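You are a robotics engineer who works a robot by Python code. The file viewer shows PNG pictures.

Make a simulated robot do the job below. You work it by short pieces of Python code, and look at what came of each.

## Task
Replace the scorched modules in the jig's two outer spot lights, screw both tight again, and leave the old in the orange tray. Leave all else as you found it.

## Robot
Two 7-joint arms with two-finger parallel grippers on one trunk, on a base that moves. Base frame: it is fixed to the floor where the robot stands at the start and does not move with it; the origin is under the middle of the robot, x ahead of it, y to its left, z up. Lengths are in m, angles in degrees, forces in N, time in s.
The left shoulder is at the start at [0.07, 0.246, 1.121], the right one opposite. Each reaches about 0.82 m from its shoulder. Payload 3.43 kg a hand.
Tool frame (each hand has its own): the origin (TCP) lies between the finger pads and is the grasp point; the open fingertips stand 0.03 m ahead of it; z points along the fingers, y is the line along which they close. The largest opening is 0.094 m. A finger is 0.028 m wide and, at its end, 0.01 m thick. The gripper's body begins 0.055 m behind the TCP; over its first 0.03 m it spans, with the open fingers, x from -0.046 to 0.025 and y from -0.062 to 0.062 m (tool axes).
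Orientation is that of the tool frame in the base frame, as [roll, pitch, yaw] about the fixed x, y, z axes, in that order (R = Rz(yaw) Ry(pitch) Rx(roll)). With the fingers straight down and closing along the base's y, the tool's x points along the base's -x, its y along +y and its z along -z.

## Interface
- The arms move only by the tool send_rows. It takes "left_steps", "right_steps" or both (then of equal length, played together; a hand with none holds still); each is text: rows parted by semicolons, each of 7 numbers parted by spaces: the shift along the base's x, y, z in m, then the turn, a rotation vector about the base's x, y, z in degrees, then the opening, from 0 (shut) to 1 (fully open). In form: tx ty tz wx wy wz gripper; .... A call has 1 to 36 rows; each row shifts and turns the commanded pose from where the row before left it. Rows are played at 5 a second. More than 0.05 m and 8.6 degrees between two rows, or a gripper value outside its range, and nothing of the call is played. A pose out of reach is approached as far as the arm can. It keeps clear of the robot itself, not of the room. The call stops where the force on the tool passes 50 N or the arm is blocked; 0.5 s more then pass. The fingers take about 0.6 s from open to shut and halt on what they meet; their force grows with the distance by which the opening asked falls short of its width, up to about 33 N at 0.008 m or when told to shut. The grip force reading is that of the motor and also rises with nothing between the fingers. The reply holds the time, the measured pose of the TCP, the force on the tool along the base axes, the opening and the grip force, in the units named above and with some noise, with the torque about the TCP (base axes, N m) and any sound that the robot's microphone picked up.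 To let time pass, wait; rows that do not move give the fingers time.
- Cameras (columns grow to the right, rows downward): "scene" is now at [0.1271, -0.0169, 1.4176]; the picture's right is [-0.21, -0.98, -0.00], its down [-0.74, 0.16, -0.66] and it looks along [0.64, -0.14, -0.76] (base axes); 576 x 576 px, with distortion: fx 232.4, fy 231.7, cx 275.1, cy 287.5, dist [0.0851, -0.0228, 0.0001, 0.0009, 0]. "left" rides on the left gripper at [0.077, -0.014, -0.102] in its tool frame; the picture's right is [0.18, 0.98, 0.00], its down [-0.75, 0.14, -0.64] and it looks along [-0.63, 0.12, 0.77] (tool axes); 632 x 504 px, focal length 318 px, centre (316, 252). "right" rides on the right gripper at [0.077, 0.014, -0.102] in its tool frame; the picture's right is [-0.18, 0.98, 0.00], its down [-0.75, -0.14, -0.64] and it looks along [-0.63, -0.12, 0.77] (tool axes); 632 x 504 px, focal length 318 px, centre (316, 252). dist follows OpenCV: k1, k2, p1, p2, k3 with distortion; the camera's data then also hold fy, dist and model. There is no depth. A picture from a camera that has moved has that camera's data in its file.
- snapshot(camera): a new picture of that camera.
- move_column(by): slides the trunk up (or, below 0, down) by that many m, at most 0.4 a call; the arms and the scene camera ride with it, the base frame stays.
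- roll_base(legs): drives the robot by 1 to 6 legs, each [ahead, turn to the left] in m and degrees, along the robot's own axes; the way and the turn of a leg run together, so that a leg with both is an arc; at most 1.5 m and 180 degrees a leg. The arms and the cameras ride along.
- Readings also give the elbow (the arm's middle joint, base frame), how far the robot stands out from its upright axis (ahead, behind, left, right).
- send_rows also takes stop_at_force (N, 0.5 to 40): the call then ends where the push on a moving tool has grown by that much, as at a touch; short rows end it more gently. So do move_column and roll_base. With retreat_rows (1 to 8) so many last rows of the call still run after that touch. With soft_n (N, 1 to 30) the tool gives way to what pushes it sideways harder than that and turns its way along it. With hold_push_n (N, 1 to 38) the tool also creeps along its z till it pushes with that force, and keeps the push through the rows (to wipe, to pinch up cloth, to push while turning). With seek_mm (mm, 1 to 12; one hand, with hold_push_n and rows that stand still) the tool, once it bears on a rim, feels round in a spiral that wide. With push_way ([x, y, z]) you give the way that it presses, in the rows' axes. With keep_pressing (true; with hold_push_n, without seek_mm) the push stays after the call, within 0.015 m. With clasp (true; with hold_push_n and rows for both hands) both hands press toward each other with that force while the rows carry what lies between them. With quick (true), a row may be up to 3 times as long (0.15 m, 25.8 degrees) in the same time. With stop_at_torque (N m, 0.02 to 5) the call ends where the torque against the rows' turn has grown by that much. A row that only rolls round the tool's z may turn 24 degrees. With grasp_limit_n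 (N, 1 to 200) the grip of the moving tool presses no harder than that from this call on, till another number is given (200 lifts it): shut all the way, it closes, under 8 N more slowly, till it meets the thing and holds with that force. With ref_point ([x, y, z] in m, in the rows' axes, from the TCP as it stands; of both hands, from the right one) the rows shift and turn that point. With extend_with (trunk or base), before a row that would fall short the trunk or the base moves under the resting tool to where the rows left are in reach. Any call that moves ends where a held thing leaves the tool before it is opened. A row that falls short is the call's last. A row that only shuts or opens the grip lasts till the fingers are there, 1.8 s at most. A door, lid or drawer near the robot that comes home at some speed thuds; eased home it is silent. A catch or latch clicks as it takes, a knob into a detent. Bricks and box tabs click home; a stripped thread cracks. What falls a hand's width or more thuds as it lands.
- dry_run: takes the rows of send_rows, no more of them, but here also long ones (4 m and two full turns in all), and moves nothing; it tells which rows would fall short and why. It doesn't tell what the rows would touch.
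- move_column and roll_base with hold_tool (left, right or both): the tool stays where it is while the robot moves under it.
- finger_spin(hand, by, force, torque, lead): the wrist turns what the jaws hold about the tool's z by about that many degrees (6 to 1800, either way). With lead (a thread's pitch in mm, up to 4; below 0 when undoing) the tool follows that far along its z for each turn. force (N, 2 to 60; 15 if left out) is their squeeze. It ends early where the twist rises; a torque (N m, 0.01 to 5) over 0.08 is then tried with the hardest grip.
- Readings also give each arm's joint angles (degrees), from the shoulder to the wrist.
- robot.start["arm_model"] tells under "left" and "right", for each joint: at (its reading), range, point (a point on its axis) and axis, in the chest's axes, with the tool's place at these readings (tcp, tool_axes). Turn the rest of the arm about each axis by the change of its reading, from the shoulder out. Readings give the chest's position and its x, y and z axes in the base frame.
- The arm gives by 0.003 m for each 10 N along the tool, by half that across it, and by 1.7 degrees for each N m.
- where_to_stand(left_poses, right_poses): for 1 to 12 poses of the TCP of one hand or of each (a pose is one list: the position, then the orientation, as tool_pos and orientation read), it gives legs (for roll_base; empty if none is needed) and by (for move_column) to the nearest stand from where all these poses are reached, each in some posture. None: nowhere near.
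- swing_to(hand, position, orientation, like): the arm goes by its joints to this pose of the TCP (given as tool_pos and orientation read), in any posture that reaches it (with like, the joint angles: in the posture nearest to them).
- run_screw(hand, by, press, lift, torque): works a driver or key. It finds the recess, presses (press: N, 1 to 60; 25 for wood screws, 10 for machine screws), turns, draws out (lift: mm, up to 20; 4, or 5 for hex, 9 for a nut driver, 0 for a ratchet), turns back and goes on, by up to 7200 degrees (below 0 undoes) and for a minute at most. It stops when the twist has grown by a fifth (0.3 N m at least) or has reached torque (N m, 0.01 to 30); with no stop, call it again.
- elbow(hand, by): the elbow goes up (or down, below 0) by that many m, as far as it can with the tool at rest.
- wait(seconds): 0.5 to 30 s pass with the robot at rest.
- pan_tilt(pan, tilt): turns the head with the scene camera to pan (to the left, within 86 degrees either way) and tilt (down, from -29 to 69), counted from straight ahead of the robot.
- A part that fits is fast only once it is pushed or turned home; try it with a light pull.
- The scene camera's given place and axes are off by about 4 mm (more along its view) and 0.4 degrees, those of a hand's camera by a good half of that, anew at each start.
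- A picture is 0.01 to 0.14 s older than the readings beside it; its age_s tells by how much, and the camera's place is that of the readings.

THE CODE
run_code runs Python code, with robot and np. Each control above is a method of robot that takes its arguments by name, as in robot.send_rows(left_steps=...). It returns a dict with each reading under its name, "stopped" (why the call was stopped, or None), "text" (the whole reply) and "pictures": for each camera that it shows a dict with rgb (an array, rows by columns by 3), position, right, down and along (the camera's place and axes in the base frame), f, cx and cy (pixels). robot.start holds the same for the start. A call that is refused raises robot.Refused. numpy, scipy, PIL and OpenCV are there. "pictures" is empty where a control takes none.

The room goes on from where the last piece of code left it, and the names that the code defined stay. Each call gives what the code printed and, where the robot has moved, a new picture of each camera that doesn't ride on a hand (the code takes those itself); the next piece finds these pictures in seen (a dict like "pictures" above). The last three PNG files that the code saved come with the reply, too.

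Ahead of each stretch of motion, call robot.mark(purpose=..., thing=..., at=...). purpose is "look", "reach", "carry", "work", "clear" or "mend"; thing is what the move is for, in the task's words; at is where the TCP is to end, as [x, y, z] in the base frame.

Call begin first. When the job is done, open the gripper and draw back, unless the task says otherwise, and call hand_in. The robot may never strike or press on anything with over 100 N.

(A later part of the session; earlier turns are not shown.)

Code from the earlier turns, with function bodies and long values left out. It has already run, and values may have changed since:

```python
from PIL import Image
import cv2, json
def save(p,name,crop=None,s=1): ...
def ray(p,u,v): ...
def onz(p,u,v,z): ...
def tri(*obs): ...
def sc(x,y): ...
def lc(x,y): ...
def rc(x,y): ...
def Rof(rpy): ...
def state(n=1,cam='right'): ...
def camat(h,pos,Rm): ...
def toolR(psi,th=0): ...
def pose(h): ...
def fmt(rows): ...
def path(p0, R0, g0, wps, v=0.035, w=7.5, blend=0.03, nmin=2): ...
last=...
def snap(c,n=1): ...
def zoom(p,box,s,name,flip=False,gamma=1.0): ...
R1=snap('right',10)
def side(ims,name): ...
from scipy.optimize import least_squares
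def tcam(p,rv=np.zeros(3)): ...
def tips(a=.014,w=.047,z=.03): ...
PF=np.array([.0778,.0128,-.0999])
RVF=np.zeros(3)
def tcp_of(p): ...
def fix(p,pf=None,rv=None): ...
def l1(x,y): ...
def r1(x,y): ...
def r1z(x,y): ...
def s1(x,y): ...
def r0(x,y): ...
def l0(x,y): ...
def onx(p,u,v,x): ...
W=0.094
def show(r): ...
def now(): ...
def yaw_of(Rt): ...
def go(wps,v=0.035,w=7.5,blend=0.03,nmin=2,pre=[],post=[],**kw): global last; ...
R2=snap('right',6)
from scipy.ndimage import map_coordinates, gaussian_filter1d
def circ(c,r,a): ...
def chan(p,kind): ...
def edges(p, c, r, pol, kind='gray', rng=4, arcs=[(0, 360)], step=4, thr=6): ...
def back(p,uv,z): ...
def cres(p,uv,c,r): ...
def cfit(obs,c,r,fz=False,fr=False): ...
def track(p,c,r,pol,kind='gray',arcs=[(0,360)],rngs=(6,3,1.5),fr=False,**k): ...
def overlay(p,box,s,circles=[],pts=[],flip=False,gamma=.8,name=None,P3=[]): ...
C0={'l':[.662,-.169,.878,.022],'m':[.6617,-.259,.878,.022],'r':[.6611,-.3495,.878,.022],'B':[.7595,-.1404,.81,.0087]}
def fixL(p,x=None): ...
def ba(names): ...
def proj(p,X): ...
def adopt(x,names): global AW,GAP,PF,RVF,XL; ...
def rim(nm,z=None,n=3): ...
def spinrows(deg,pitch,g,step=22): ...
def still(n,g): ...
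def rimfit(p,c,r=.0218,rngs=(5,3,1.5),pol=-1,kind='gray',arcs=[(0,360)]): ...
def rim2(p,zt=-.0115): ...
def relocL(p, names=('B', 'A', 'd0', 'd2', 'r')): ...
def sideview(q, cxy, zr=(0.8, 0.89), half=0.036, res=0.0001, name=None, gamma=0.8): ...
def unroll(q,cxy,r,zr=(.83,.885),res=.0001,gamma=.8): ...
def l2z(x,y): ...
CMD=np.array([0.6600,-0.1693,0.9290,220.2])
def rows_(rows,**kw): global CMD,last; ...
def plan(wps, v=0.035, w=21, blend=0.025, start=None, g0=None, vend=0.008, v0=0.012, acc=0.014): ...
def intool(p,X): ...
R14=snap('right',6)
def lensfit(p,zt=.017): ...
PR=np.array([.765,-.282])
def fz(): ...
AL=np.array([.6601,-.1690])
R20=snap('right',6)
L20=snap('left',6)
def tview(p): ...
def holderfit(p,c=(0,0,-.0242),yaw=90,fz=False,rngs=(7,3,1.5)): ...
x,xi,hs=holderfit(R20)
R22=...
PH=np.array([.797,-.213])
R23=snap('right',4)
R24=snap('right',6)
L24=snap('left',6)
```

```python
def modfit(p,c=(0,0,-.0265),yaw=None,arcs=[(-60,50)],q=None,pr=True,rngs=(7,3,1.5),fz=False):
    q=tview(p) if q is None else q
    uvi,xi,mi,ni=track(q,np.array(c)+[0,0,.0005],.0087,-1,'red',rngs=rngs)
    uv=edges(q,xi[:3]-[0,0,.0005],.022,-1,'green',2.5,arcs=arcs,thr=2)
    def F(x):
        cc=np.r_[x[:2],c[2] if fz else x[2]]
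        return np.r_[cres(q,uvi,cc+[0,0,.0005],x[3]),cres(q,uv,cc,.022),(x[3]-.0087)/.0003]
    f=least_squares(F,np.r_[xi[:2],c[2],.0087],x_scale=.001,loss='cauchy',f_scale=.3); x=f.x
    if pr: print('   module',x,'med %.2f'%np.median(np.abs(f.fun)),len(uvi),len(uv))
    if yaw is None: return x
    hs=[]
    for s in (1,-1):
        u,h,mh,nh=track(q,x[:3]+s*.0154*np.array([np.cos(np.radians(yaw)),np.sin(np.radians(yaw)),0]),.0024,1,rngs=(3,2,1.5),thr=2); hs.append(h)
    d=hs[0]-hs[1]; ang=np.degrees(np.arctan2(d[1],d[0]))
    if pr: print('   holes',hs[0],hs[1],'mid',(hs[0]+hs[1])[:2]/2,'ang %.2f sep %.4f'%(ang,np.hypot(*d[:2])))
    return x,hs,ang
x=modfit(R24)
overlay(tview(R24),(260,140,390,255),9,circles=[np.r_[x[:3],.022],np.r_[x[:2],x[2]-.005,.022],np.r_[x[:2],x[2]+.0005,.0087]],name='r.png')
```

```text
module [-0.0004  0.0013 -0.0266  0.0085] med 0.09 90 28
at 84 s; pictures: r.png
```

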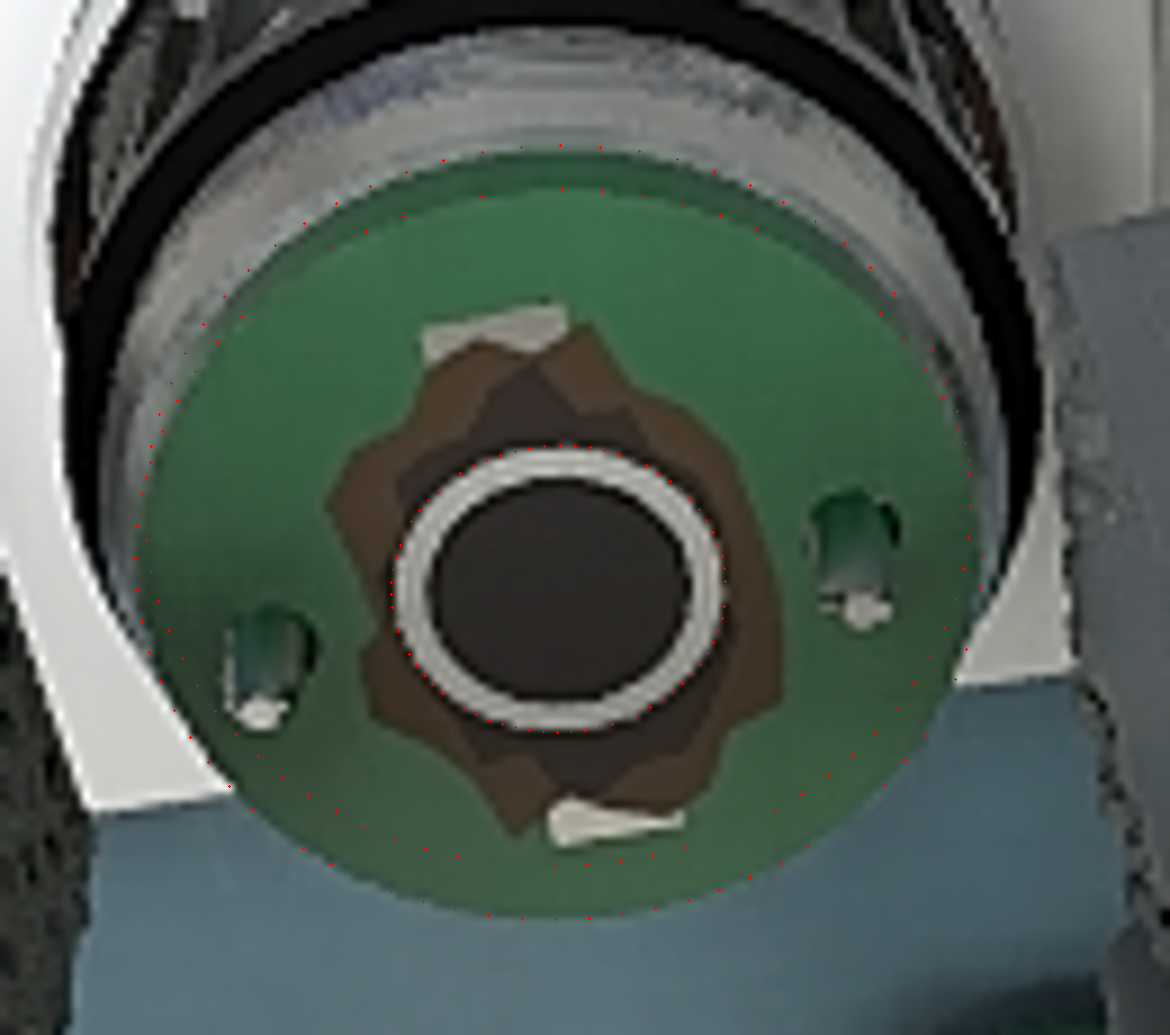

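```python
rows_([[-.0002,.001,0,0,0,0,.054/W]]+still(1,.054/W)+still(1,0),grasp_limit_n=14)
R25=snap('right',4); x=modfit(R25); CMD_mod=CMD.copy()
if .041<last['right_opening']<.0455:
    robot.mark(purpose='carry',thing='scorched module of the left spot light',at=[*CMD[:2],.925])
    rows_([[0,0,d,0,0,0,0] for d in (.002,.004,.005,.006,.009,.011,.008)])
    R26=snap('right',4); modfit(R26,yaw=92); L26=snap('left',8)
    side([zoom(R26,(240,70,400,260),4.5,None),zoom(L26,(240,70,325,185),7,None,True)],'r.png')
print([onz(fix(R1),u/2,v/2,.82) for u,v in [(346,248),(583,197),(622,385),(415,414)]])
print(tri(r1(585,205),r0(657,520),s1(895,790)),tri(r1(347,252),r0(485,549),s1(1098,757)))
```

```text
t 85.9 stop None | pos [0.6609, -0.1697, 0.8796] [180.0, -0.2, -179.6] F [1.1, 0.4, 0.8] M [0.0, 0.06, 0.03] open 0.0428 grip 12.0 j [145.8, -11.0, 6.9, 113.3, 19.3, -37.0, 12.8]
   > right_mean force: [0.23, -0.03, -0.17]
   > right joints allow a turn about the tool's z of: [20.0, -260.0]
   cmd [ 0.6599 -0.168   0.88    0.2001] true-cmd [-0.0003  0.0002 -0.    ] yaw 0.08 z [-0.0081  0.0004 -1.    ] rows 3
   module [ 0.0002  0.0001 -0.0264  0.0086] med 0.11 90 28
t 87.7 stop None | pos [0.6597, -0.1693, 0.9247] [180.0, -0.2, -179.6] F [-0.4, -0.4, 0.6] M [-0.02, -0.02, 0.03] open 0.0428 grip 12.9 j [152.9, -10.1, 7.6, 114.2, 20.5, -44.3, 15.5]
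   > right joints allow a turn about the tool's z of: [30.0, -260.0]
   cmd [ 0.6599 -0.168   0.925   0.2001] true-cmd [-0.0007 -0.0009  0.0011] yaw -0.02 z [-0.0072  0.002  -1.    ] rows 7
   module [ 0.0001  0.0002 -0.0263  0.0085] med 0.10 90 21
   holes [-0.0005  0.0155 -0.0263  0.0024] [ 0.0015 -0.0155 -0.0263  0.002 ] mid [0.0005 0.    ] ang 93.74 sep 0.0310
[array([ 0.6157, -0.5715,  0.82  ]), array([ 0.6139, -0.4484,  0.82  ]), array([ 0.7173, -0.4494,  0.82  ]), array([ 0.7143, -0.5761,  0.82  ])]
(array([ 0.6179, -0.4469,  0.817 ]), [0.0018, 0.0017, 0.0019]) (array([ 0.6152, -0.5685,  0.8238]), [0.0019, 0.003, 0.0047])
at 88 s; pictures: scene, r.png
```

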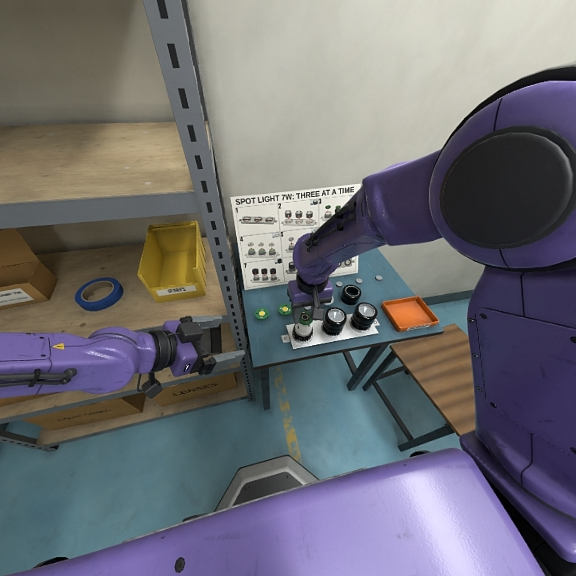

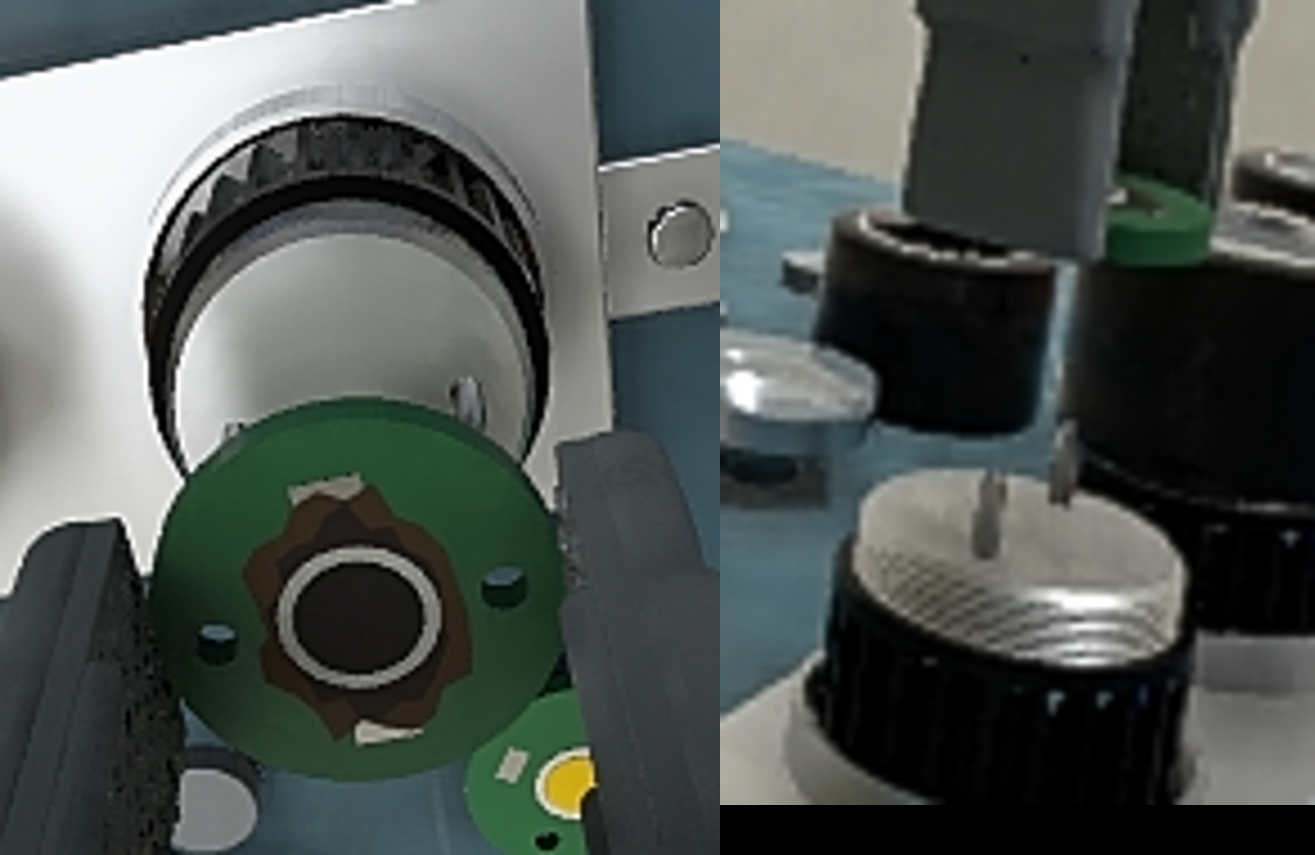

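```python
def topview(q,c,half=.03,res=.0001,gamma=.8):
    a=np.arange(-half,half,res)+res/2
    X=np.stack(np.broadcast_arrays(c[0]-a[:,None],c[1]-a[None,:],c[2]),-1)
    uv=proj(q,X.reshape(-1,3)).reshape(len(a),len(a),2).astype(np.float32)-.5
    im=cv2.remap(q['rgb'],uv[...,0],uv[...,1],cv2.INTER_CUBIC); return Image.fromarray((255*(im/255.)**gamma).astype(np.uint8))
def holeang(q,c,guess=None,span=90):
    # matched filter on greenness: both holes, radius 15.4 mm
    a=q['rgb'].astype(float); I=a[...,1]-.5*a[...,0]-.5*a[...,2]+.15*a[...,1]*0
    Y=a@[.3,.59,.11]
    th=np.arange(0,360,15)*np.pi/180; best=[]
    angs=np.arange(0,180,.5) if guess is None else np.arange(guess-span,guess+span,.1)
    def smp(J,h,r):
        uv=proj(q,circ(h,r,th)); return map_coordinates(J,[uv[:,1]-.5,uv[:,0]-.5],order=1,mode='nearest')
    for an in angs:
        s=[]
        for sg in (1,-1):
            h=np.array(c[:3])+sg*.0154*np.array([np.cos(np.radians(an)),np.sin(np.radians(an)),0])
            o=smp(Y,h,.003); m=np.median(o)
            s.append(np.mean(np.minimum(np.abs(smp(Y,h,.0019)-m)/m,.5))-np.mean(np.minimum(np.abs(o-m)/m,.5))+(.5*np.mean(np.minimum(m-smp(Y,h,.001),0))/m if guess is None else 0))
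        best.append(s)
    best=gaussian_filter1d(np.array(best),3,axis=0); return angs[best.sum(1).argmax()],angs[best.argmax(0)],best.max(0)
xB=modfit(None,[.756,-.1404,.8125],q=fix(R14),arcs=[(-100,20)]); print('B',holeang(fix(R14),xB))
xB2=modfit(None,[.7575,-.1401,.8125],q=fix(R2),arcs=[(-80,80)]); print('B',holeang(fix(R2),xB2))
q=relocL(L26); print('B left',holeang(q,C0['B'][:3]-[0,0,.0005])); print('A left',holeang(q,C0['A'][:3]-[0,0,.0005]))
x=modfit(R26); print('old in hand',holeang(tview(R26),x,92,8))
x,xi,hs=holderfit(R22); print('holder',holeang(tview(R22),xi,92,8))
side([topview(fix(R2),xB2),topview(q,C0['A'][:3]-[0,0,.0005])],'a.png')
```

```text
module [ 0.7565 -0.1403  0.8119  0.0086] med 0.08 90 30
B (np.float64(152.0), array([151.5, 152. ]), array([0.3791, 0.3509]))
   module [ 0.7573 -0.1401  0.8129  0.0086] med 0.09 90 40
B (np.float64(152.0), array([151.5, 152. ]), array([0.3938, 0.3876]))
B left (np.float64(152.5), array([153. , 151.5]), array([0.3229, 0.2621]))
A left (np.float64(75.0), array([74.5, 75.5]), array([0.358, 0.264]))
   module [ 0.0001  0.0002 -0.0263  0.0085] med 0.10 90 21
old in hand (np.float64(93.49999999999946), array([92.9, 93.8]), array([0.3935, 0.288 ]))
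   holder outer [-0.      0.0001 -0.0245  0.022 ] 0.15 53 inner [-0.0001  0.0002 -0.0245  0.0093] 0.108 holes [-0.0008  0.0155 -0.0245  0.0025] [ 0.0007 -0.0153 -0.0245  0.0024] ang 92.83 sep 0.0308
holder (np.float64(93.19999999999948), array([93.1, 93.2]), array([0.4328, 0.3633]))
at 88 s; pictures: a.png
```

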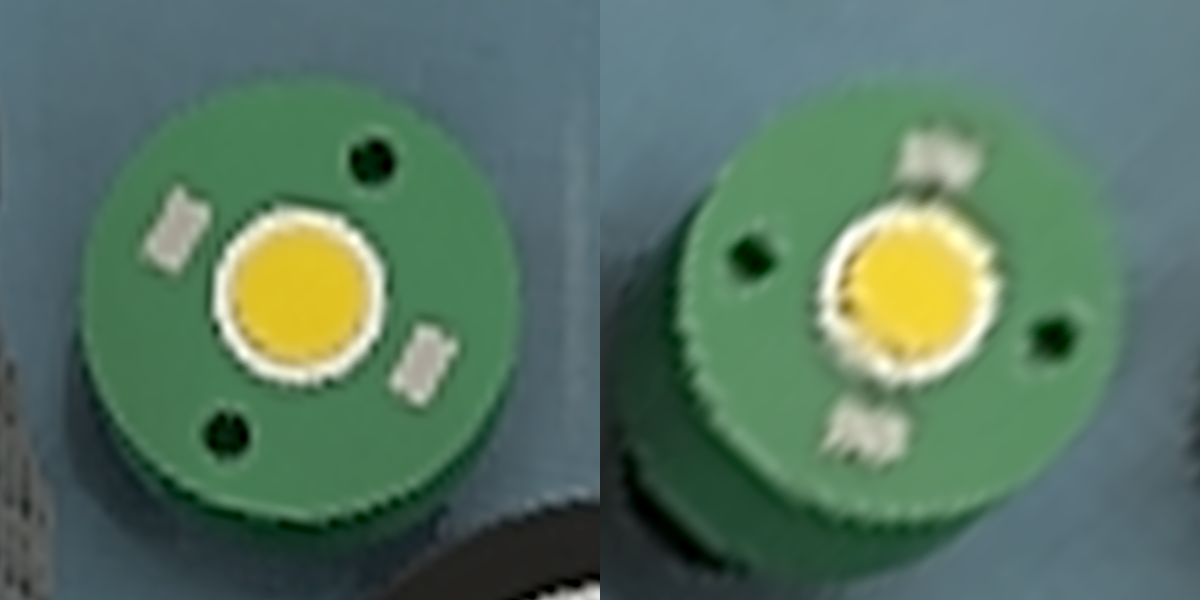

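```python
PT=np.array([.666,-.534])
rw=plan([[.664,-.26,.935,15],[.666,-.44,.935,45],[*PT,.90,59],[*PT,.834]],v=.045,vend=.004,blend=.04)+still(2,0)
t=robot.dry_run(right_steps=fmt(rw))['text'];print(t)
robot.mark(purpose='carry',thing='scorched module, to the orange tray',at=[*PT,.834])
rows_(rw)
R27=snap('right',2)
robot.mark(purpose='clear',thing='scorched module in the orange tray',at=[*PT,.834])
rows_(still(1,.052/W))
R28=snap('right',2); x=modfit(R28)
side([zoom(R28,(120,60,560,300),3,None)],'r.png')
```

```text
every row is in reach
t 90.7 stop None | pos [0.6657, -0.5372, 0.8339] [-180.0, -0.2, -121.1] F [-0.4, -0.2, 4.8] M [0.02, 0.08, 0.02] open 0.0428 grip 12.8 j [137.7, 43.7, -12.6, 86.8, -18.7, -49.7, -62.5]
   > right_mean force: [0.22, 0.02, 2.92]
   > right joints allow a turn about the tool's z of: [280.0, -140.0]
   cmd [ 0.666 -0.534  0.834 59.   ] true-cmd [-0.0004 -0.0012  0.0007] yaw 58.82 z [-0.0038 -0.0027 -1.    ] rows 15
t 91.7 stop None | pos [0.6658, -0.5375, 0.8336] [179.9, -0.2, -121.1] F [-0.2, -0.3, -0.2] M [0.04, 0.0, -0.01] open 0.0518 grip 0.1 j [137.9, 43.7, -12.6, 86.8, -18.6, -49.8, -62.5]
   > right_mean force: [-0.02, -0.06, 0.58]
   > right joints allow a turn about the tool's z of: [280.0, -130.0]
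   cmd [ 0.666 -0.534  0.834 59.   ] true-cmd [-0.0003 -0.0015  0.0004] yaw 58.78 z [-0.0046 -0.0015 -1.    ] rows 1
   module [ 0.0024 -0.     -0.0292  0.0088] med 0.10 90 1
at 92 s; pictures: scene, r.png
```

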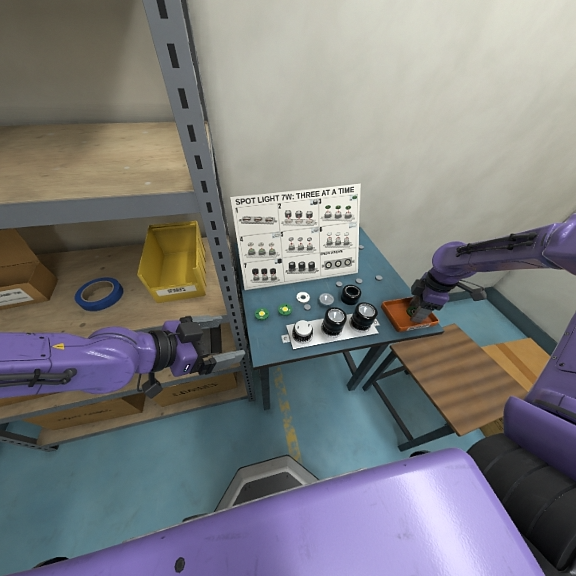

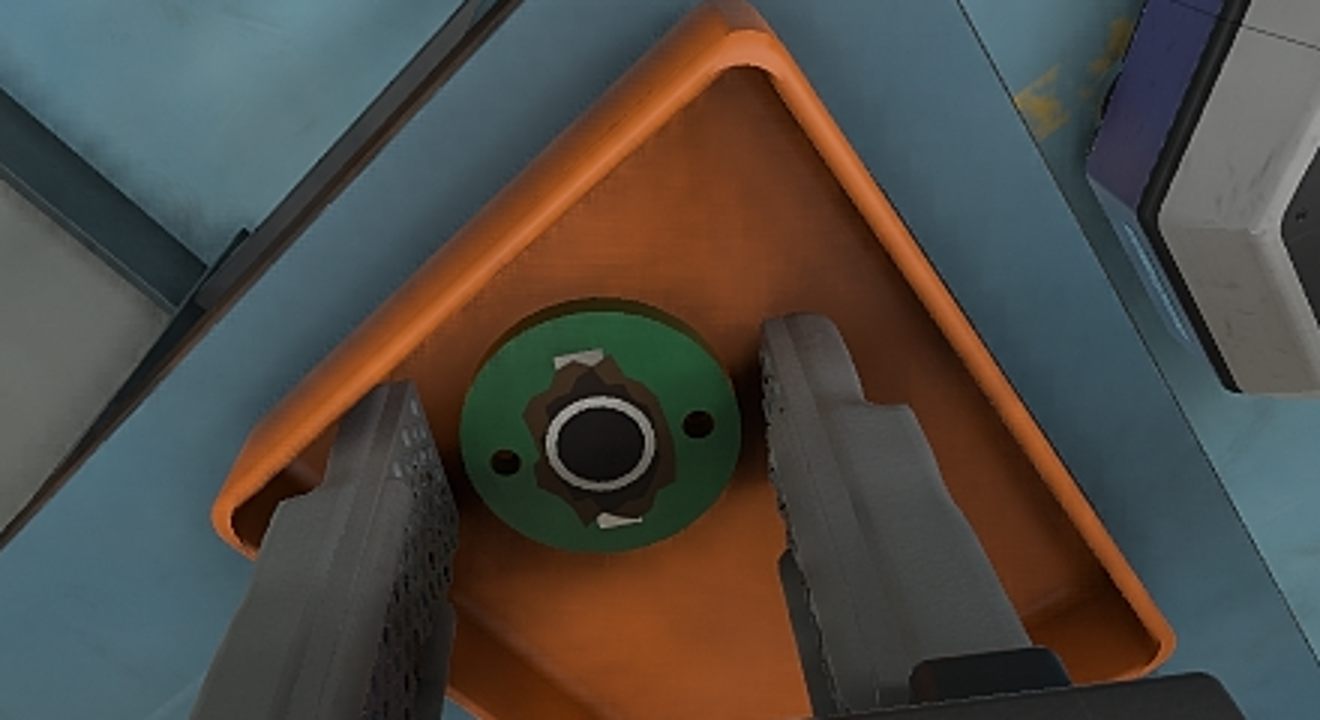

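```python
PB=np.array([.7566,-.1398])
rw=plan([[*PT,.928],[*PB,.928,None,.056/W],[*PB,.839]],v=.045,v0=.008,vend=.004,blend=.04)+still(1,.056/W)
t=robot.dry_run(right_steps=fmt(rw))['text'];print(t)
if t.startswith('every'):
    robot.mark(purpose='reach',thing='new module for the left spot light',at=[*PB,.839])
    rows_(rw)
    R29=snap('right',4); x=modfit(R29); print(holeang(tview(R29),x,92,8))
    overlay(tview(R29),(200,90,440,290),5,circles=[np.r_[x[:3],.022]],name='r.png')
```

```text
every row is in reach
t 95.3 stop None | pos [0.7555, -0.1416, 0.8383] [179.8, 0.0, -121.0] F [0.4, 0.1, 0.1] M [0.0, 0.02, 0.04] open 0.0549 grip 0.1 j [125.2, -3.7, 13.1, 85.8, -0.7, -47.3, -25.9]
   > right joints allow a turn about the tool's z of: [90.0, -190.0]
   cmd [ 0.7566 -0.1398  0.839  59.    ] true-cmd [-0.0002 -0.0011  0.    ] yaw 58.83 z [-0.0044 -0.0014 -1.    ] rows 17
   module [-0.0005 -0.0011 -0.025   0.0085] med 0.10 90 28
(np.float64(93.29999999999947), array([91.2, 94.6]), array([0.4022, 0.4325]))
at 95 s; pictures: scene, r.png
```

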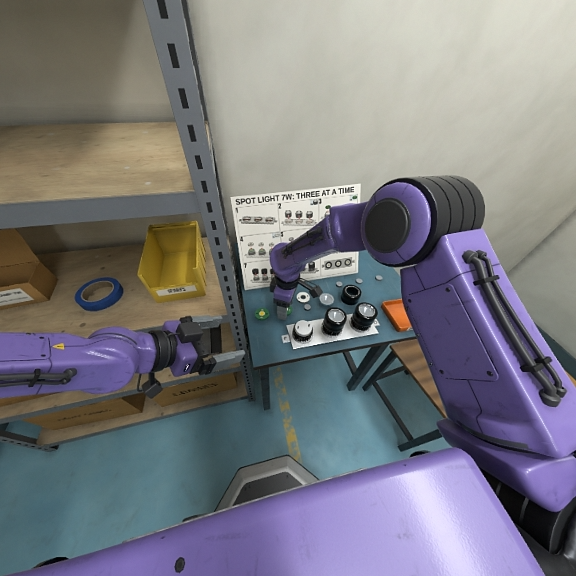

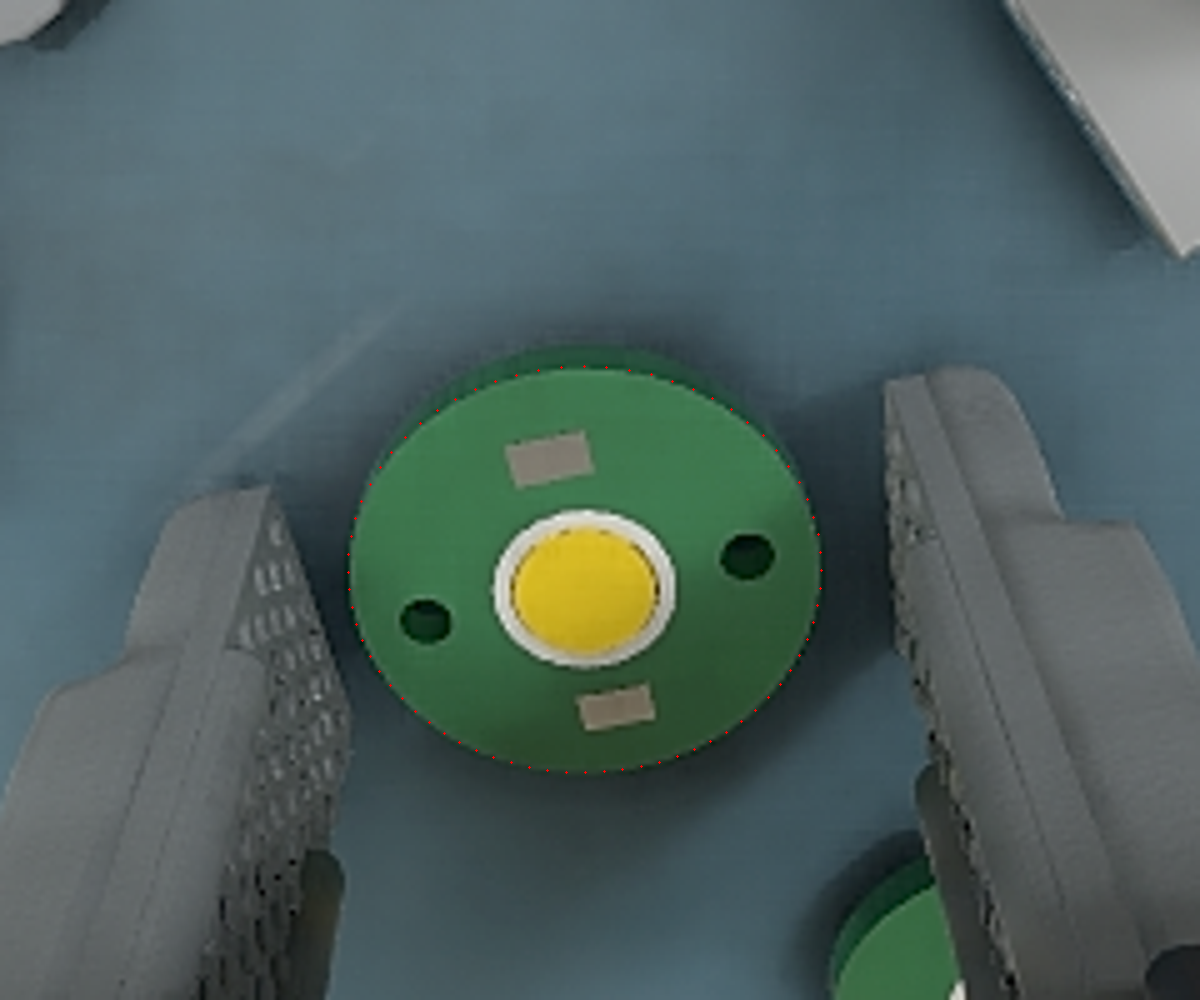

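```python
def t2w(dx,dy): 
    a=np.radians(CMD[3]); return np.array([dx*np.cos(a)-dy*np.sin(a),dx*np.sin(a)+dy*np.cos(a)])
rows_([[*t2w(0,-.0008),.0009,0,0,0,.056/W]]+still(1,.056/W)+still(1,0),grasp_limit_n=18)
R30=snap('right',4); x=modfit(R30); print(holeang(tview(R30),x,92,8))
if .041<last['right_opening']<.0455:
    AL=np.array([.6600,-.1685])
    robot.mark(purpose='carry',thing='new module, onto the pins of the left spot light',at=[*AL,.897])
    rows_(plan([[*CMD[:2],.924],[*AL,.924,0.2],[*AL,.897]],v0=.006,vend=.004,blend=.025)+still(1,0))
    R31=snap('right',6); x=modfit(R31); print(holeang(tview(R31),x,92,8)); L31=snap('left',8)
    side([zoom(R31,(240,70,400,260),4.5,None),zoom(L31,(240,70,325,185),7,None,True)],'r.png')
def lampfit(p,side_=-1,zt=None,pr=True):
    # axis of the open lamp (boss foot) seen from the TCP, level axes; height from the middle light's rim
    t,Rt=tcp_of(p); q=fix(p)
    y,m2,k2,uv2=rimfit(p,np.r_[.6603,-.259,.8806],r=.0219,rngs=(6,3,1.5))
    dz=y[2]-.8806
    out=[]
    for d in (dz,0):
        uv,x,m,n=track(q,[y[0],y[1]-side_*.09,.8392+d],.025,-1,'gray',arcs=[(115,245)],rngs=(3,2,1.5),fr=True); out.append(x[:3]-t)
    if pr: print('   middle-tcp',y[:3]-t,'dz %.4f'%dz,'lamp-tcp',out[0],out[1],m,n,'tip-tcp',(Rt@[0,0,.031])[:2])
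    return out,Rt
for n in ['R20','R21','R24','R25','R26','R31']: print(n,end=''); lampfit(globals()[n])
```

```text
t 96.5 stop None | pos [0.7567, -0.1417, 0.8388] [179.9, 0.0, -121.0] F [0.2, 0.7, -0.8] M [-0.03, 0.01, 0.01] open 0.0428 grip 15.2 j [125.2, -3.7, 13.1, 85.8, -0.7, -47.3, -25.9]
   > right_mean force: [-0.21, -0.09, -0.15]
   > right joints allow a turn about the tool's z of: [100.0, -190.0]
   cmd [ 0.7573 -0.1402  0.8399 59.    ] true-cmd [-0.0011 -0.0001 -0.0012] yaw 58.79 z [-0.0028  0.0009 -1.    ] rows 3
   module [-0.0008  0.0002 -0.0261  0.0085] med 0.10 90 28
(np.float64(92.8999999999995), array([91. , 93.2]), array([0.375 , 0.3259]))
t 99.5 stop None | pos [0.6589, -0.1692, 0.8961] [179.7, 0.1, -179.9] F [-0.3, 0.1, 0.8] M [0.02, 0.01, 0.02] open 0.043 grip 15.4 j [148.7, -10.3, 7.3, 114.3, 19.4, -39.0, 13.8]
   > right joints allow a turn about the tool's z of: [30.0, -260.0]
   cmd [ 0.66   -0.1685  0.897   0.2   ] true-cmd [-0.0008 -0.0008 -0.0006] yaw 0.07 z [-0.0031  0.004  -1.    ] rows 14
   module [-0.0004  0.0001 -0.0267  0.0085] med 0.11 90 28
(np.float64(91.89999999999955), array([92. , 93.2]), array([0.3428, 0.3391]))
R20   middle-tcp [-0.0001 -0.0905 -0.005 ] dz 0.0009 lamp-tcp [ 0.0005 -0.0007 -0.0464] [ 0.0008 -0.0009 -0.0472] 0.208 33 tip-tcp [-0.0003 -0.    ]
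R21   middle-tcp [-0.0002 -0.0905 -0.0047] dz 0.0008 lamp-tcp [ 0.0002  0.0002 -0.0461] [ 0.0005  0.0001 -0.0469] 0.19 33 tip-tcp [-0.0003 -0.    ]
R24   middle-tcp [-0.0009 -0.0894  0.0014] dz 0.0011 lamp-tcp [-0.      0.0011 -0.04  ] [ 0.0004  0.0011 -0.0411] 0.216 33 tip-tcp [-0.0002  0.    ]
R25   middle-tcp [-0.0005 -0.091   0.0009] dz 0.0003 lamp-tcp [ 0.0003 -0.0003 -0.0405] [ 0.0004 -0.0003 -0.0408] 0.191 33 tip-tcp [-0.0003  0.    ]
R26   middle-tcp [-0.0002 -0.0912 -0.0444] dz 0.0011 lamp-tcp [ 0.0008 -0.0005 -0.0858] [ 0.0011 -0.0006 -0.0869] 0.201 33 tip-tcp [-0.0002  0.0001]
R31   middle-tcp [ 0.0006 -0.0909 -0.016 ] dz -0.0002 lamp-tcp [ 0.0012 -0.0003 -0.0574] [ 0.0011 -0.0002 -0.0572] 0.215 33 tip-tcp [-0.0001  0.0001]
at 100 s; pictures: scene, r.png
```

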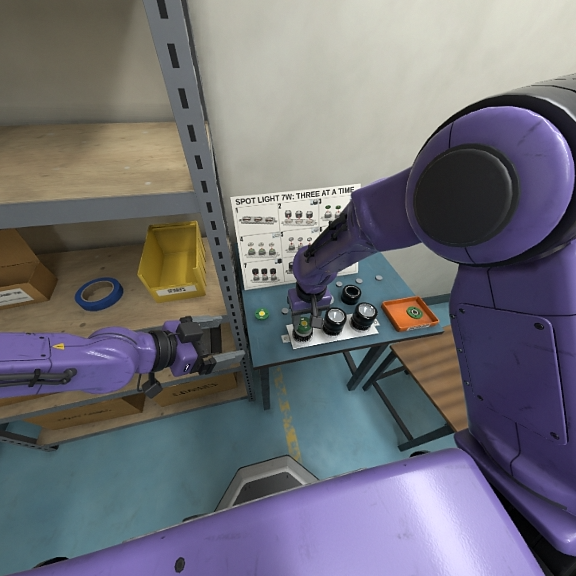

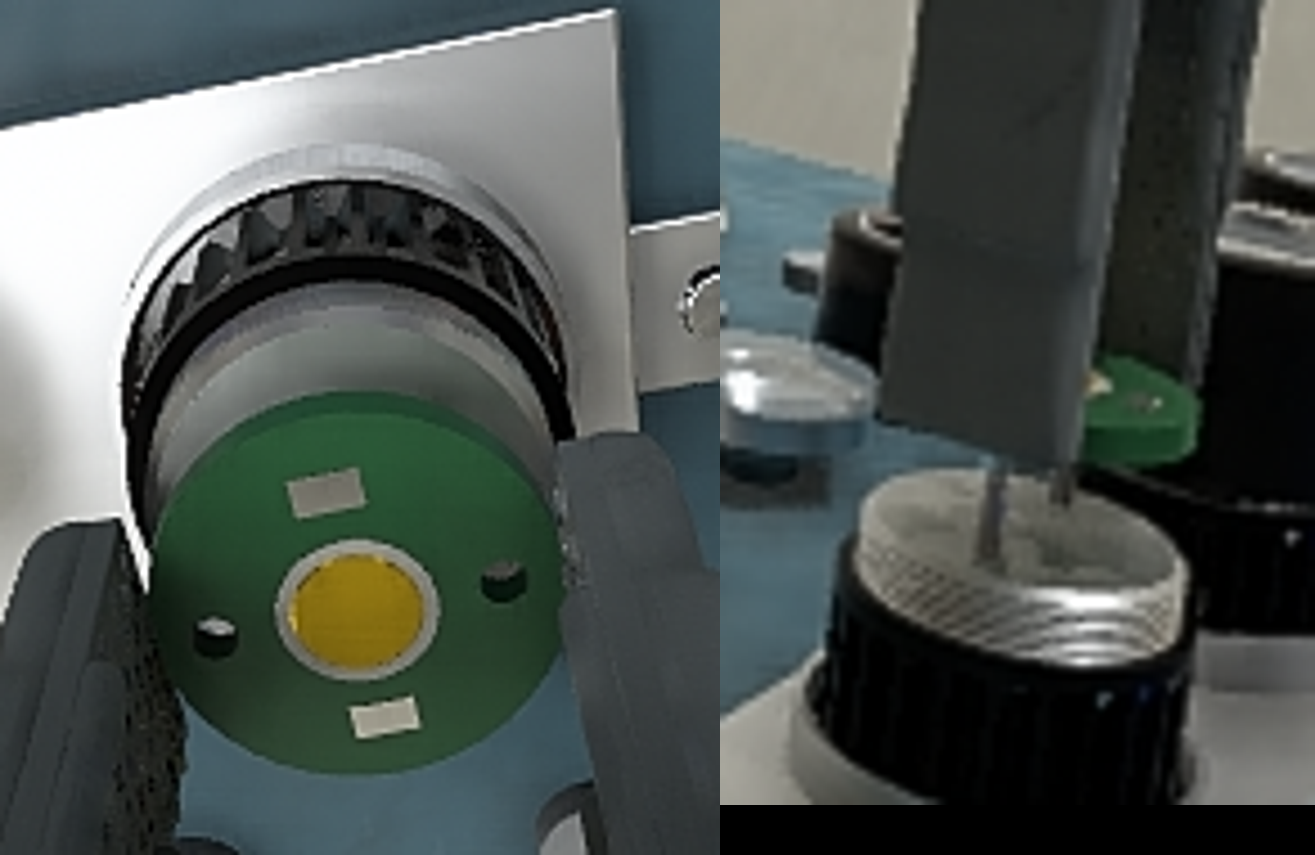

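```python
BIAS=np.array([.0005,-.0002])
def offs(p,part,side_=-1):
    out,Rt=lampfit(p,side_); pw=(Rt@np.array([-part[0],part[1],-part[2]]))[:2]
    e=(out[0][:2]*.7+out[1][:2]*.3)-BIAS-pw; print('   move by',e,' boss top below tcp %.4f'%(-out[0][2]-.0092)); return e,-out[0][2]-.0092
robot.mark(purpose='carry',thing='new module, onto the pins of the left spot light',at=[.661,-.1688,.880])
rows_([[.0012,-.0003,-.002,0,0,.4,0],[0,0,-.002,0,0,0,0]]+still(2,0))
R32=snap('right',4); x=modfit(R32); e,h=offs(R32,[-.0007,.0001,-.0263])
zoom(R32,(260,130,380,255),8,'r.png')
```

```text
t 100.4 stop None | pos [0.6615, -0.1702, 0.8928] [179.7, 0.1, -179.4] F [-0.4, 0.5, -0.3] M [0.02, -0.02, -0.04] open 0.043 grip 15.4 j [148.0, -10.2, 7.3, 113.9, 19.0, -38.6, 13.3]
   > right_mean force: [0.09, 0.2, -0.18]
   > right joints allow a turn about the tool's z of: [30.0, -260.0]
   cmd [ 0.6612 -0.1688  0.893   0.6   ] true-cmd [-0.0009  0.0008 -0.    ] yaw 0.67 z [-0.0021  0.0059 -1.    ] rows 4
   module [-0.0005  0.0001 -0.0266  0.0085] med 0.10 90 28
   middle-tcp [-0.0004 -0.0909 -0.0131] dz -0.0008 lamp-tcp [ 0.     -0.0001 -0.0545] [-0.0002 -0.     -0.0538] 0.21 33 tip-tcp [-0.0001  0.0002]
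   move by [ 0.0002 -0.0001]  boss top below tcp 0.0453
at 100 s; pictures: scene, r.png
```

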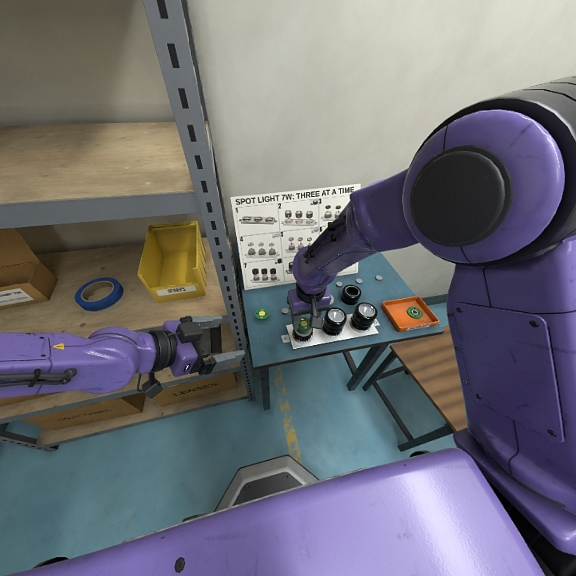

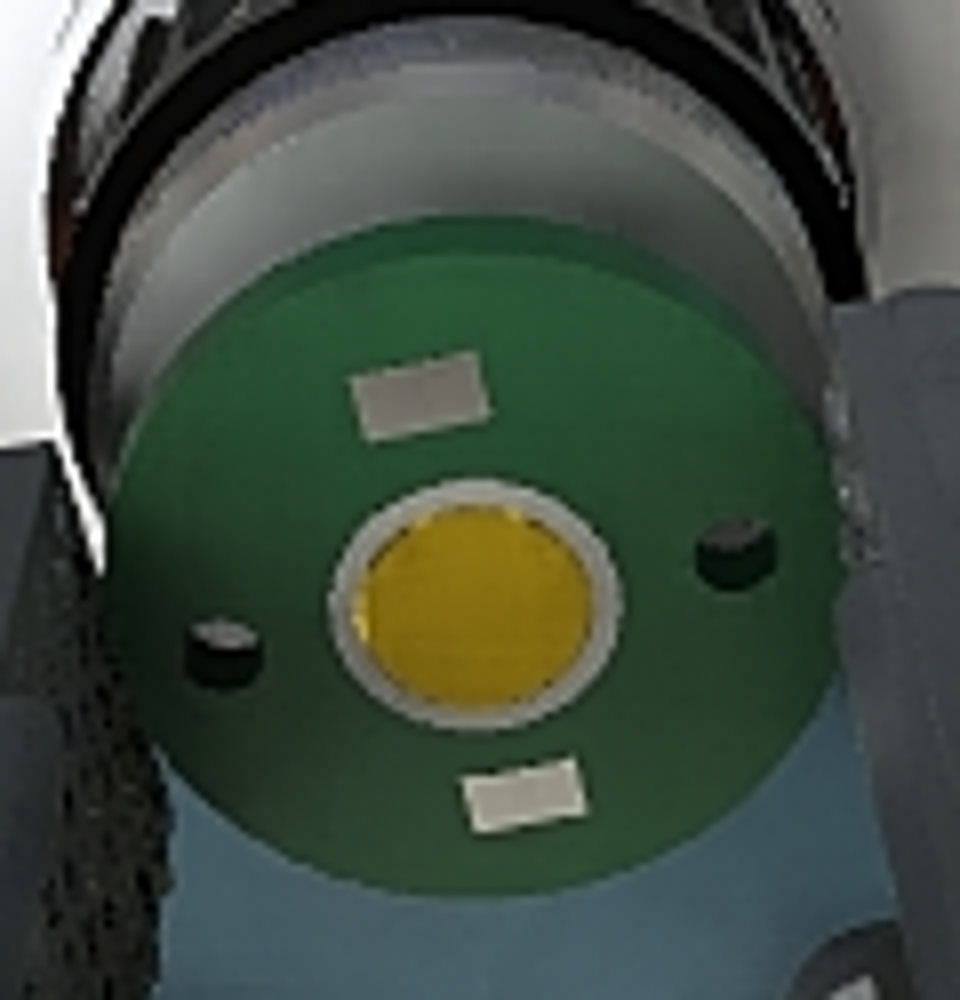

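```python
rows_([[0,0,-d,0,0,0,0] for d in (.0015,.0015,.0015,.002,.002,.002,.002,.0014)]+still(3,0),stop_at_force=7)
R33=snap('right',4); x=modfit(R33); e,h=offs(R33,x); L33=snap('left',6)
side([zoom(R33,(260,130,380,255),6,None),zoom(L33,(240,70,325,165),7,None,True)],'r.png')
```

```text
t 102.8 stop None | pos [0.6613, -0.1698, 0.8786] [179.8, 0.1, -179.4] F [0.0, 0.2, -0.7] M [-0.01, 0.03, 0.01] open 0.043 grip 15.3 j [145.7, -10.4, 7.0, 113.5, 18.5, -36.4, 12.5]
   > right_mean force: [0.02, 0.1, -0.28]
   > right joints allow a turn about the tool's z of: [30.0, -260.0]
   cmd [ 0.6612 -0.1688  0.8791  0.6   ] true-cmd [-0.0007  0.001  -0.0002] yaw 0.63 z [-0.0027  0.0054 -1.    ] rows 11
   module [-0.0004  0.0001 -0.0267  0.0085] med 0.10 90 28
   middle-tcp [-0.0007 -0.0906  0.0014] dz -0.0003 lamp-tcp [-0.0002  0.0002 -0.04  ] [-0.0003  0.0002 -0.0397] 0.238 33 tip-tcp [-0.0001  0.0002]
   move by [-0.0003  0.0002]  boss top below tcp 0.0308
at 103 s; pictures: scene, r.png
```

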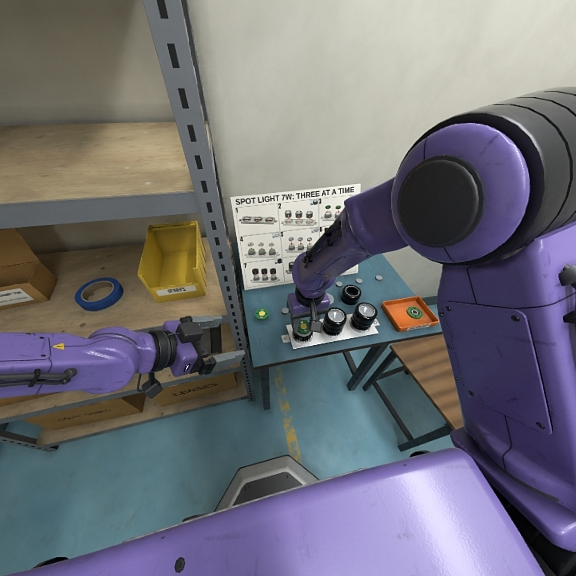

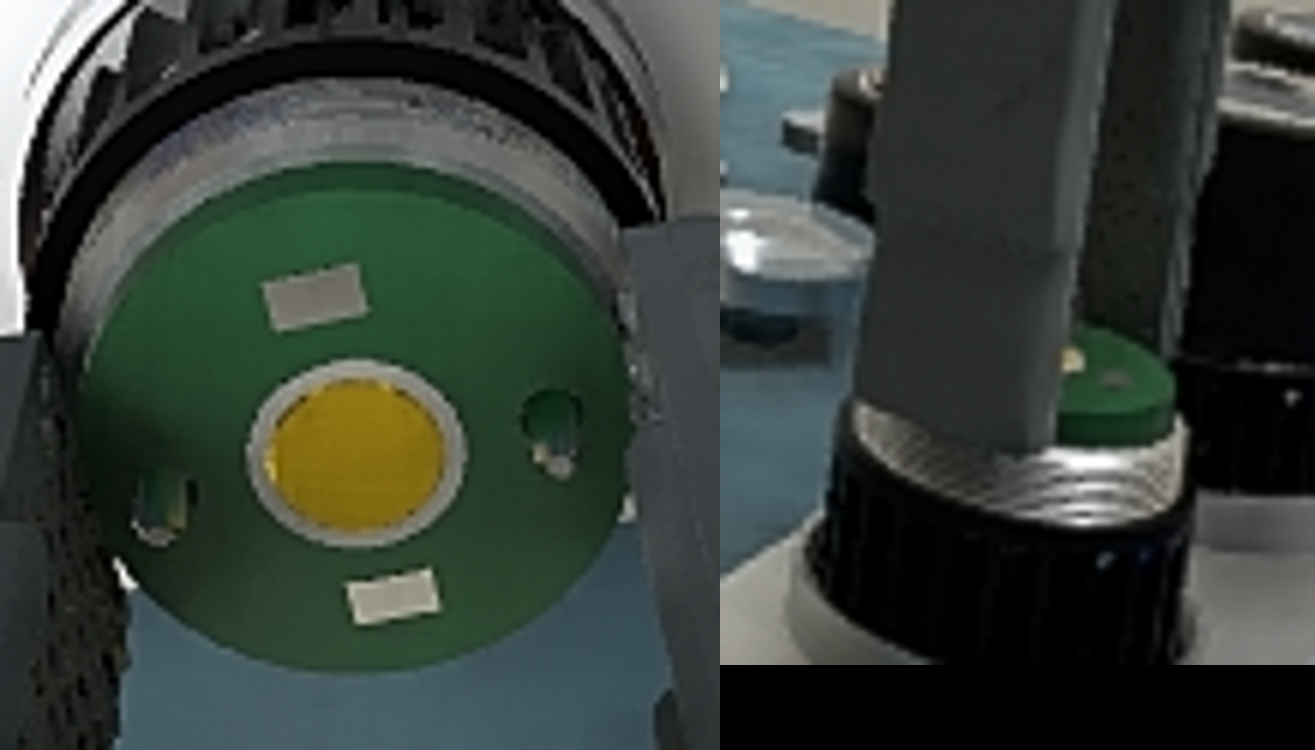

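```python
robot.mark(purpose='work',thing='new module in the left spot light',at=[*CMD[:2],.878])
rows_([[0,0,-.001,0,0,0,0]]+still(3,0))
robot.mark(purpose='clear',thing='new module in the left spot light',at=CMD[:3].tolist())
rows_(still(1,.054/W))
R34=snap('right',4); x=modfit(R34); e,h=offs(R34,x)
robot.mark(purpose='reach',thing='holder of the left spot light',at=[*PH,.8322])
rows_(plan([[*CMD[:2],.925],[*PH,.925,.2],[*PH,.8322]],v0=.008,vend=.004,blend=.025)+still(1,.054/W))
R35=snap('right',4); x,xi,hs=holderfit(R35); L35=snap('left',6)
side([zoom(R34,(260,130,380,255),6,None),zoom(L35,(240,70,325,165),7,None,True)],'r.png')
```

```text
t 103.7 stop None | pos [0.6613, -0.1697, 0.8785] [179.9, 0.0, -179.4] F [-0.3, -0.7, 3.2] M [-0.05, -0.02, 0.0] open 0.043 grip 15.2 j [145.6, -10.5, 7.0, 113.4, 18.5, -36.4, 12.6]
   > right_mean force: [-0.37, -0.32, 2.27]
   > right joints allow a turn about the tool's z of: [30.0, -260.0]
   cmd [ 0.6612 -0.1688  0.8781  0.6   ] true-cmd [-0.0006  0.0011  0.0008] yaw 0.61 z [-0.002   0.0037 -1.    ] rows 4
t 104.3 stop None | pos [0.6608, -0.1702, 0.8777] [179.9, 0.0, -179.4] F [0.0, 0.0, -0.3] M [-0.01, 0.01, -0.03] open 0.0538 grip 0.1 j [145.5, -10.6, 7.0, 113.4, 18.5, -36.2, 12.6]
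   > right_mean force: [-0.07, 0.07, 0.74]
   > right joints allow a turn about the tool's z of: [30.0, -260.0]
   cmd [ 0.6612 -0.1688  0.8781  0.6   ] true-cmd [-0.0014  0.0006 -0.0004] yaw 0.56 z [-0.0034  0.0023 -1.    ] rows 1
   module [-0.0008  0.0001 -0.0251  0.0085] med 0.11 90 28
   middle-tcp [-0.0011 -0.0907  0.0029] dz -0.0000 lamp-tcp [-0.0005  0.     -0.0385] [-0.0005  0.     -0.0385] 0.264 33 tip-tcp [-0.0001  0.0001]
   move by [-0.      0.0001]  boss top below tcp 0.0293
t 106.9 stop None | pos [0.7973, -0.2151, 0.8318] [179.8, -0.2, -179.7] F [0.1, 1.2, -0.4] M [-0.03, 0.01, 0.01] open 0.0538 grip 0.0 j [120.2, -4.7, -0.3, 75.8, 17.7, -51.7, 14.4]
   > right joints allow a turn about the tool's z of: [140.0, -230.0]
   cmd [ 0.797  -0.213   0.8322  0.2   ] true-cmd [-0.0007  0.0012 -0.0004] yaw 0.06 z [-0.0038  0.0045 -1.    ] rows 12
   holder outer [-0.0001 -0.0002 -0.0247  0.022 ] 0.137 55 inner [-0.     -0.0002 -0.0247  0.0093] 0.101 holes [-0.0008  0.0152 -0.0247  0.0025] [ 0.0007 -0.0157 -0.0247  0.0024] ang 92.92 sep 0.0309
at 107 s; pictures: scene, r.png
```

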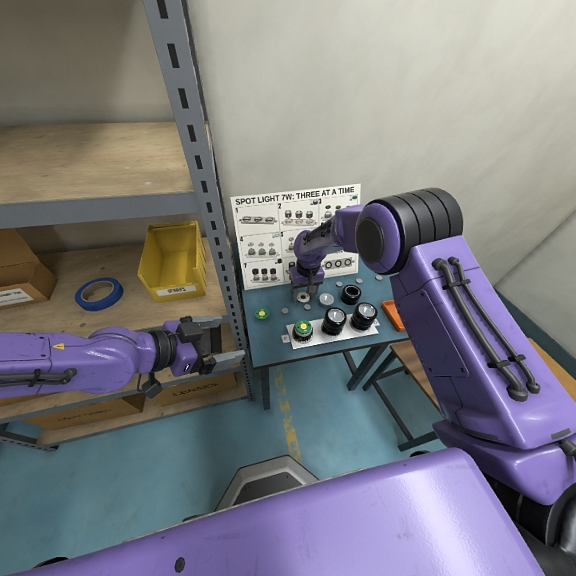

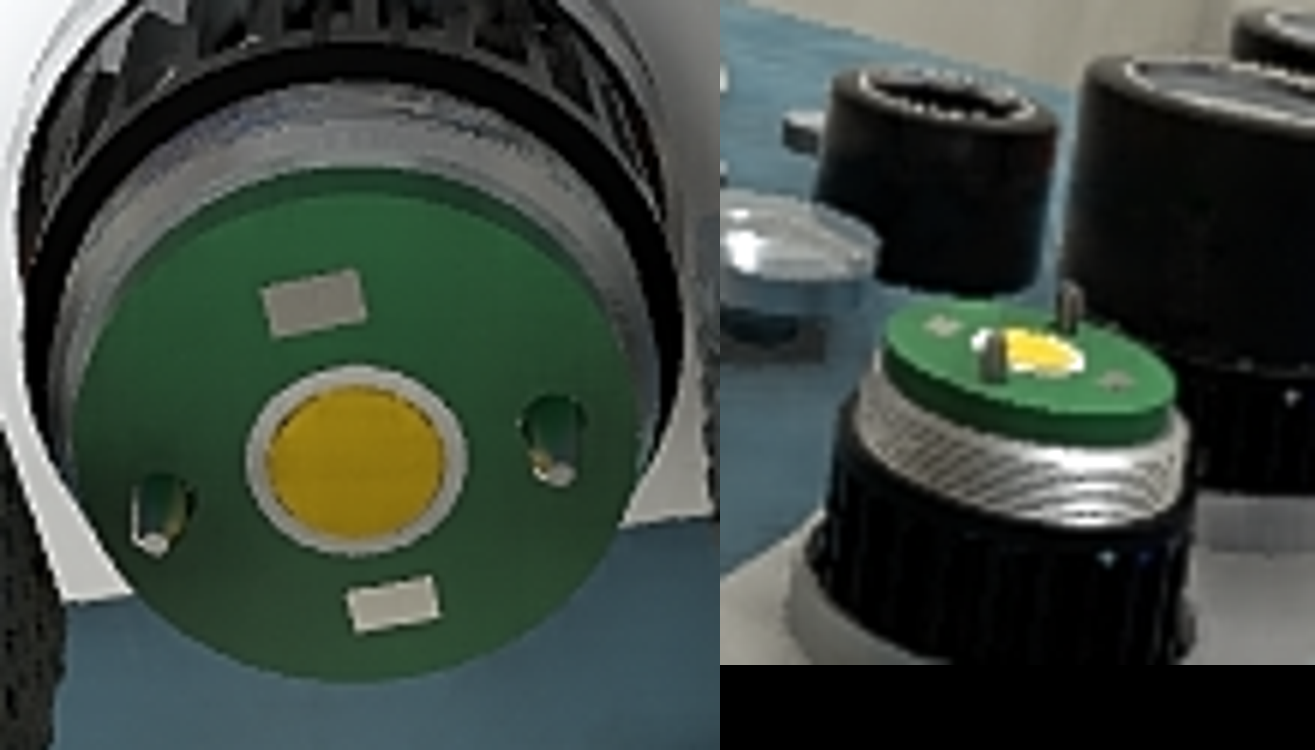

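```python
rows_(still(1,0),grasp_limit_n=16)
AL=np.array([.6603,-.1688])
robot.mark(purpose='carry',thing='holder, onto the pins of the left spot light',at=[*AL,.886])
rows_(plan([[*CMD[:2],.925],[*AL,.925,0.4],[*AL,.8965]],v0=.008,vend=.004,blend=.025)+still(1,0))
R36=snap('right',4); x,xi,hs=holderfit(R36); e,h=offs(R36,xi)
zoom(R36,(260,130,380,255),6,'r.png')
```

```text
t 107.6 stop None | pos [0.7974, -0.215, 0.8315] [179.8, -0.2, -179.7] F [-0.1, -0.3, 0.6] M [-0.01, 0.0, 0.02] open 0.0427 grip 13.5 j [120.1, -4.8, -0.3, 75.8, 17.7, -51.8, 14.4]
   > right_mean force: [0.34, 0.0, -0.18]
   > right joints allow a turn about the tool's z of: [140.0, -230.0]
   cmd [ 0.797  -0.213   0.8322  0.2   ] true-cmd [-0.0006  0.0012 -0.0007] yaw 0.07 z [-0.0039  0.0042 -1.    ] rows 1
t 110.1 stop None | pos [0.6594, -0.171, 0.8963] [179.8, -0.1, -179.7] F [-0.5, -0.5, -0.7] M [0.02, -0.01, -0.03] open 0.0427 grip 13.2 j [148.4, -9.5, 7.6, 114.1, 17.6, -39.0, 15.0]
   > right joints allow a turn about the tool's z of: [30.0, -260.0]
   cmd [ 0.6603 -0.1688  0.8965  0.4   ] true-cmd [-0.0004  0.0003 -0.0007] yaw 0.23 z [-0.0023  0.0035 -1.    ] rows 11
   holder outer [ 0.0001  0.0001 -0.0247  0.022 ] 0.125 53 inner [ 0.0001  0.0001 -0.0247  0.0093] 0.117 holes [-0.0007  0.0155 -0.0247  0.0025] [ 0.0009 -0.0154 -0.0247  0.0025] ang 92.91 sep 0.0309
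   middle-tcp [ 0.0005 -0.0902 -0.0157] dz -0.0005 lamp-tcp [ 0.0009  0.0004 -0.0571] [ 0.0007  0.0004 -0.0566] 0.218 33 tip-tcp [-0.0001  0.0001]
   move by [0.0003 0.0004]  boss top below tcp 0.0479
at 110 s; pictures: scene, r.png
```

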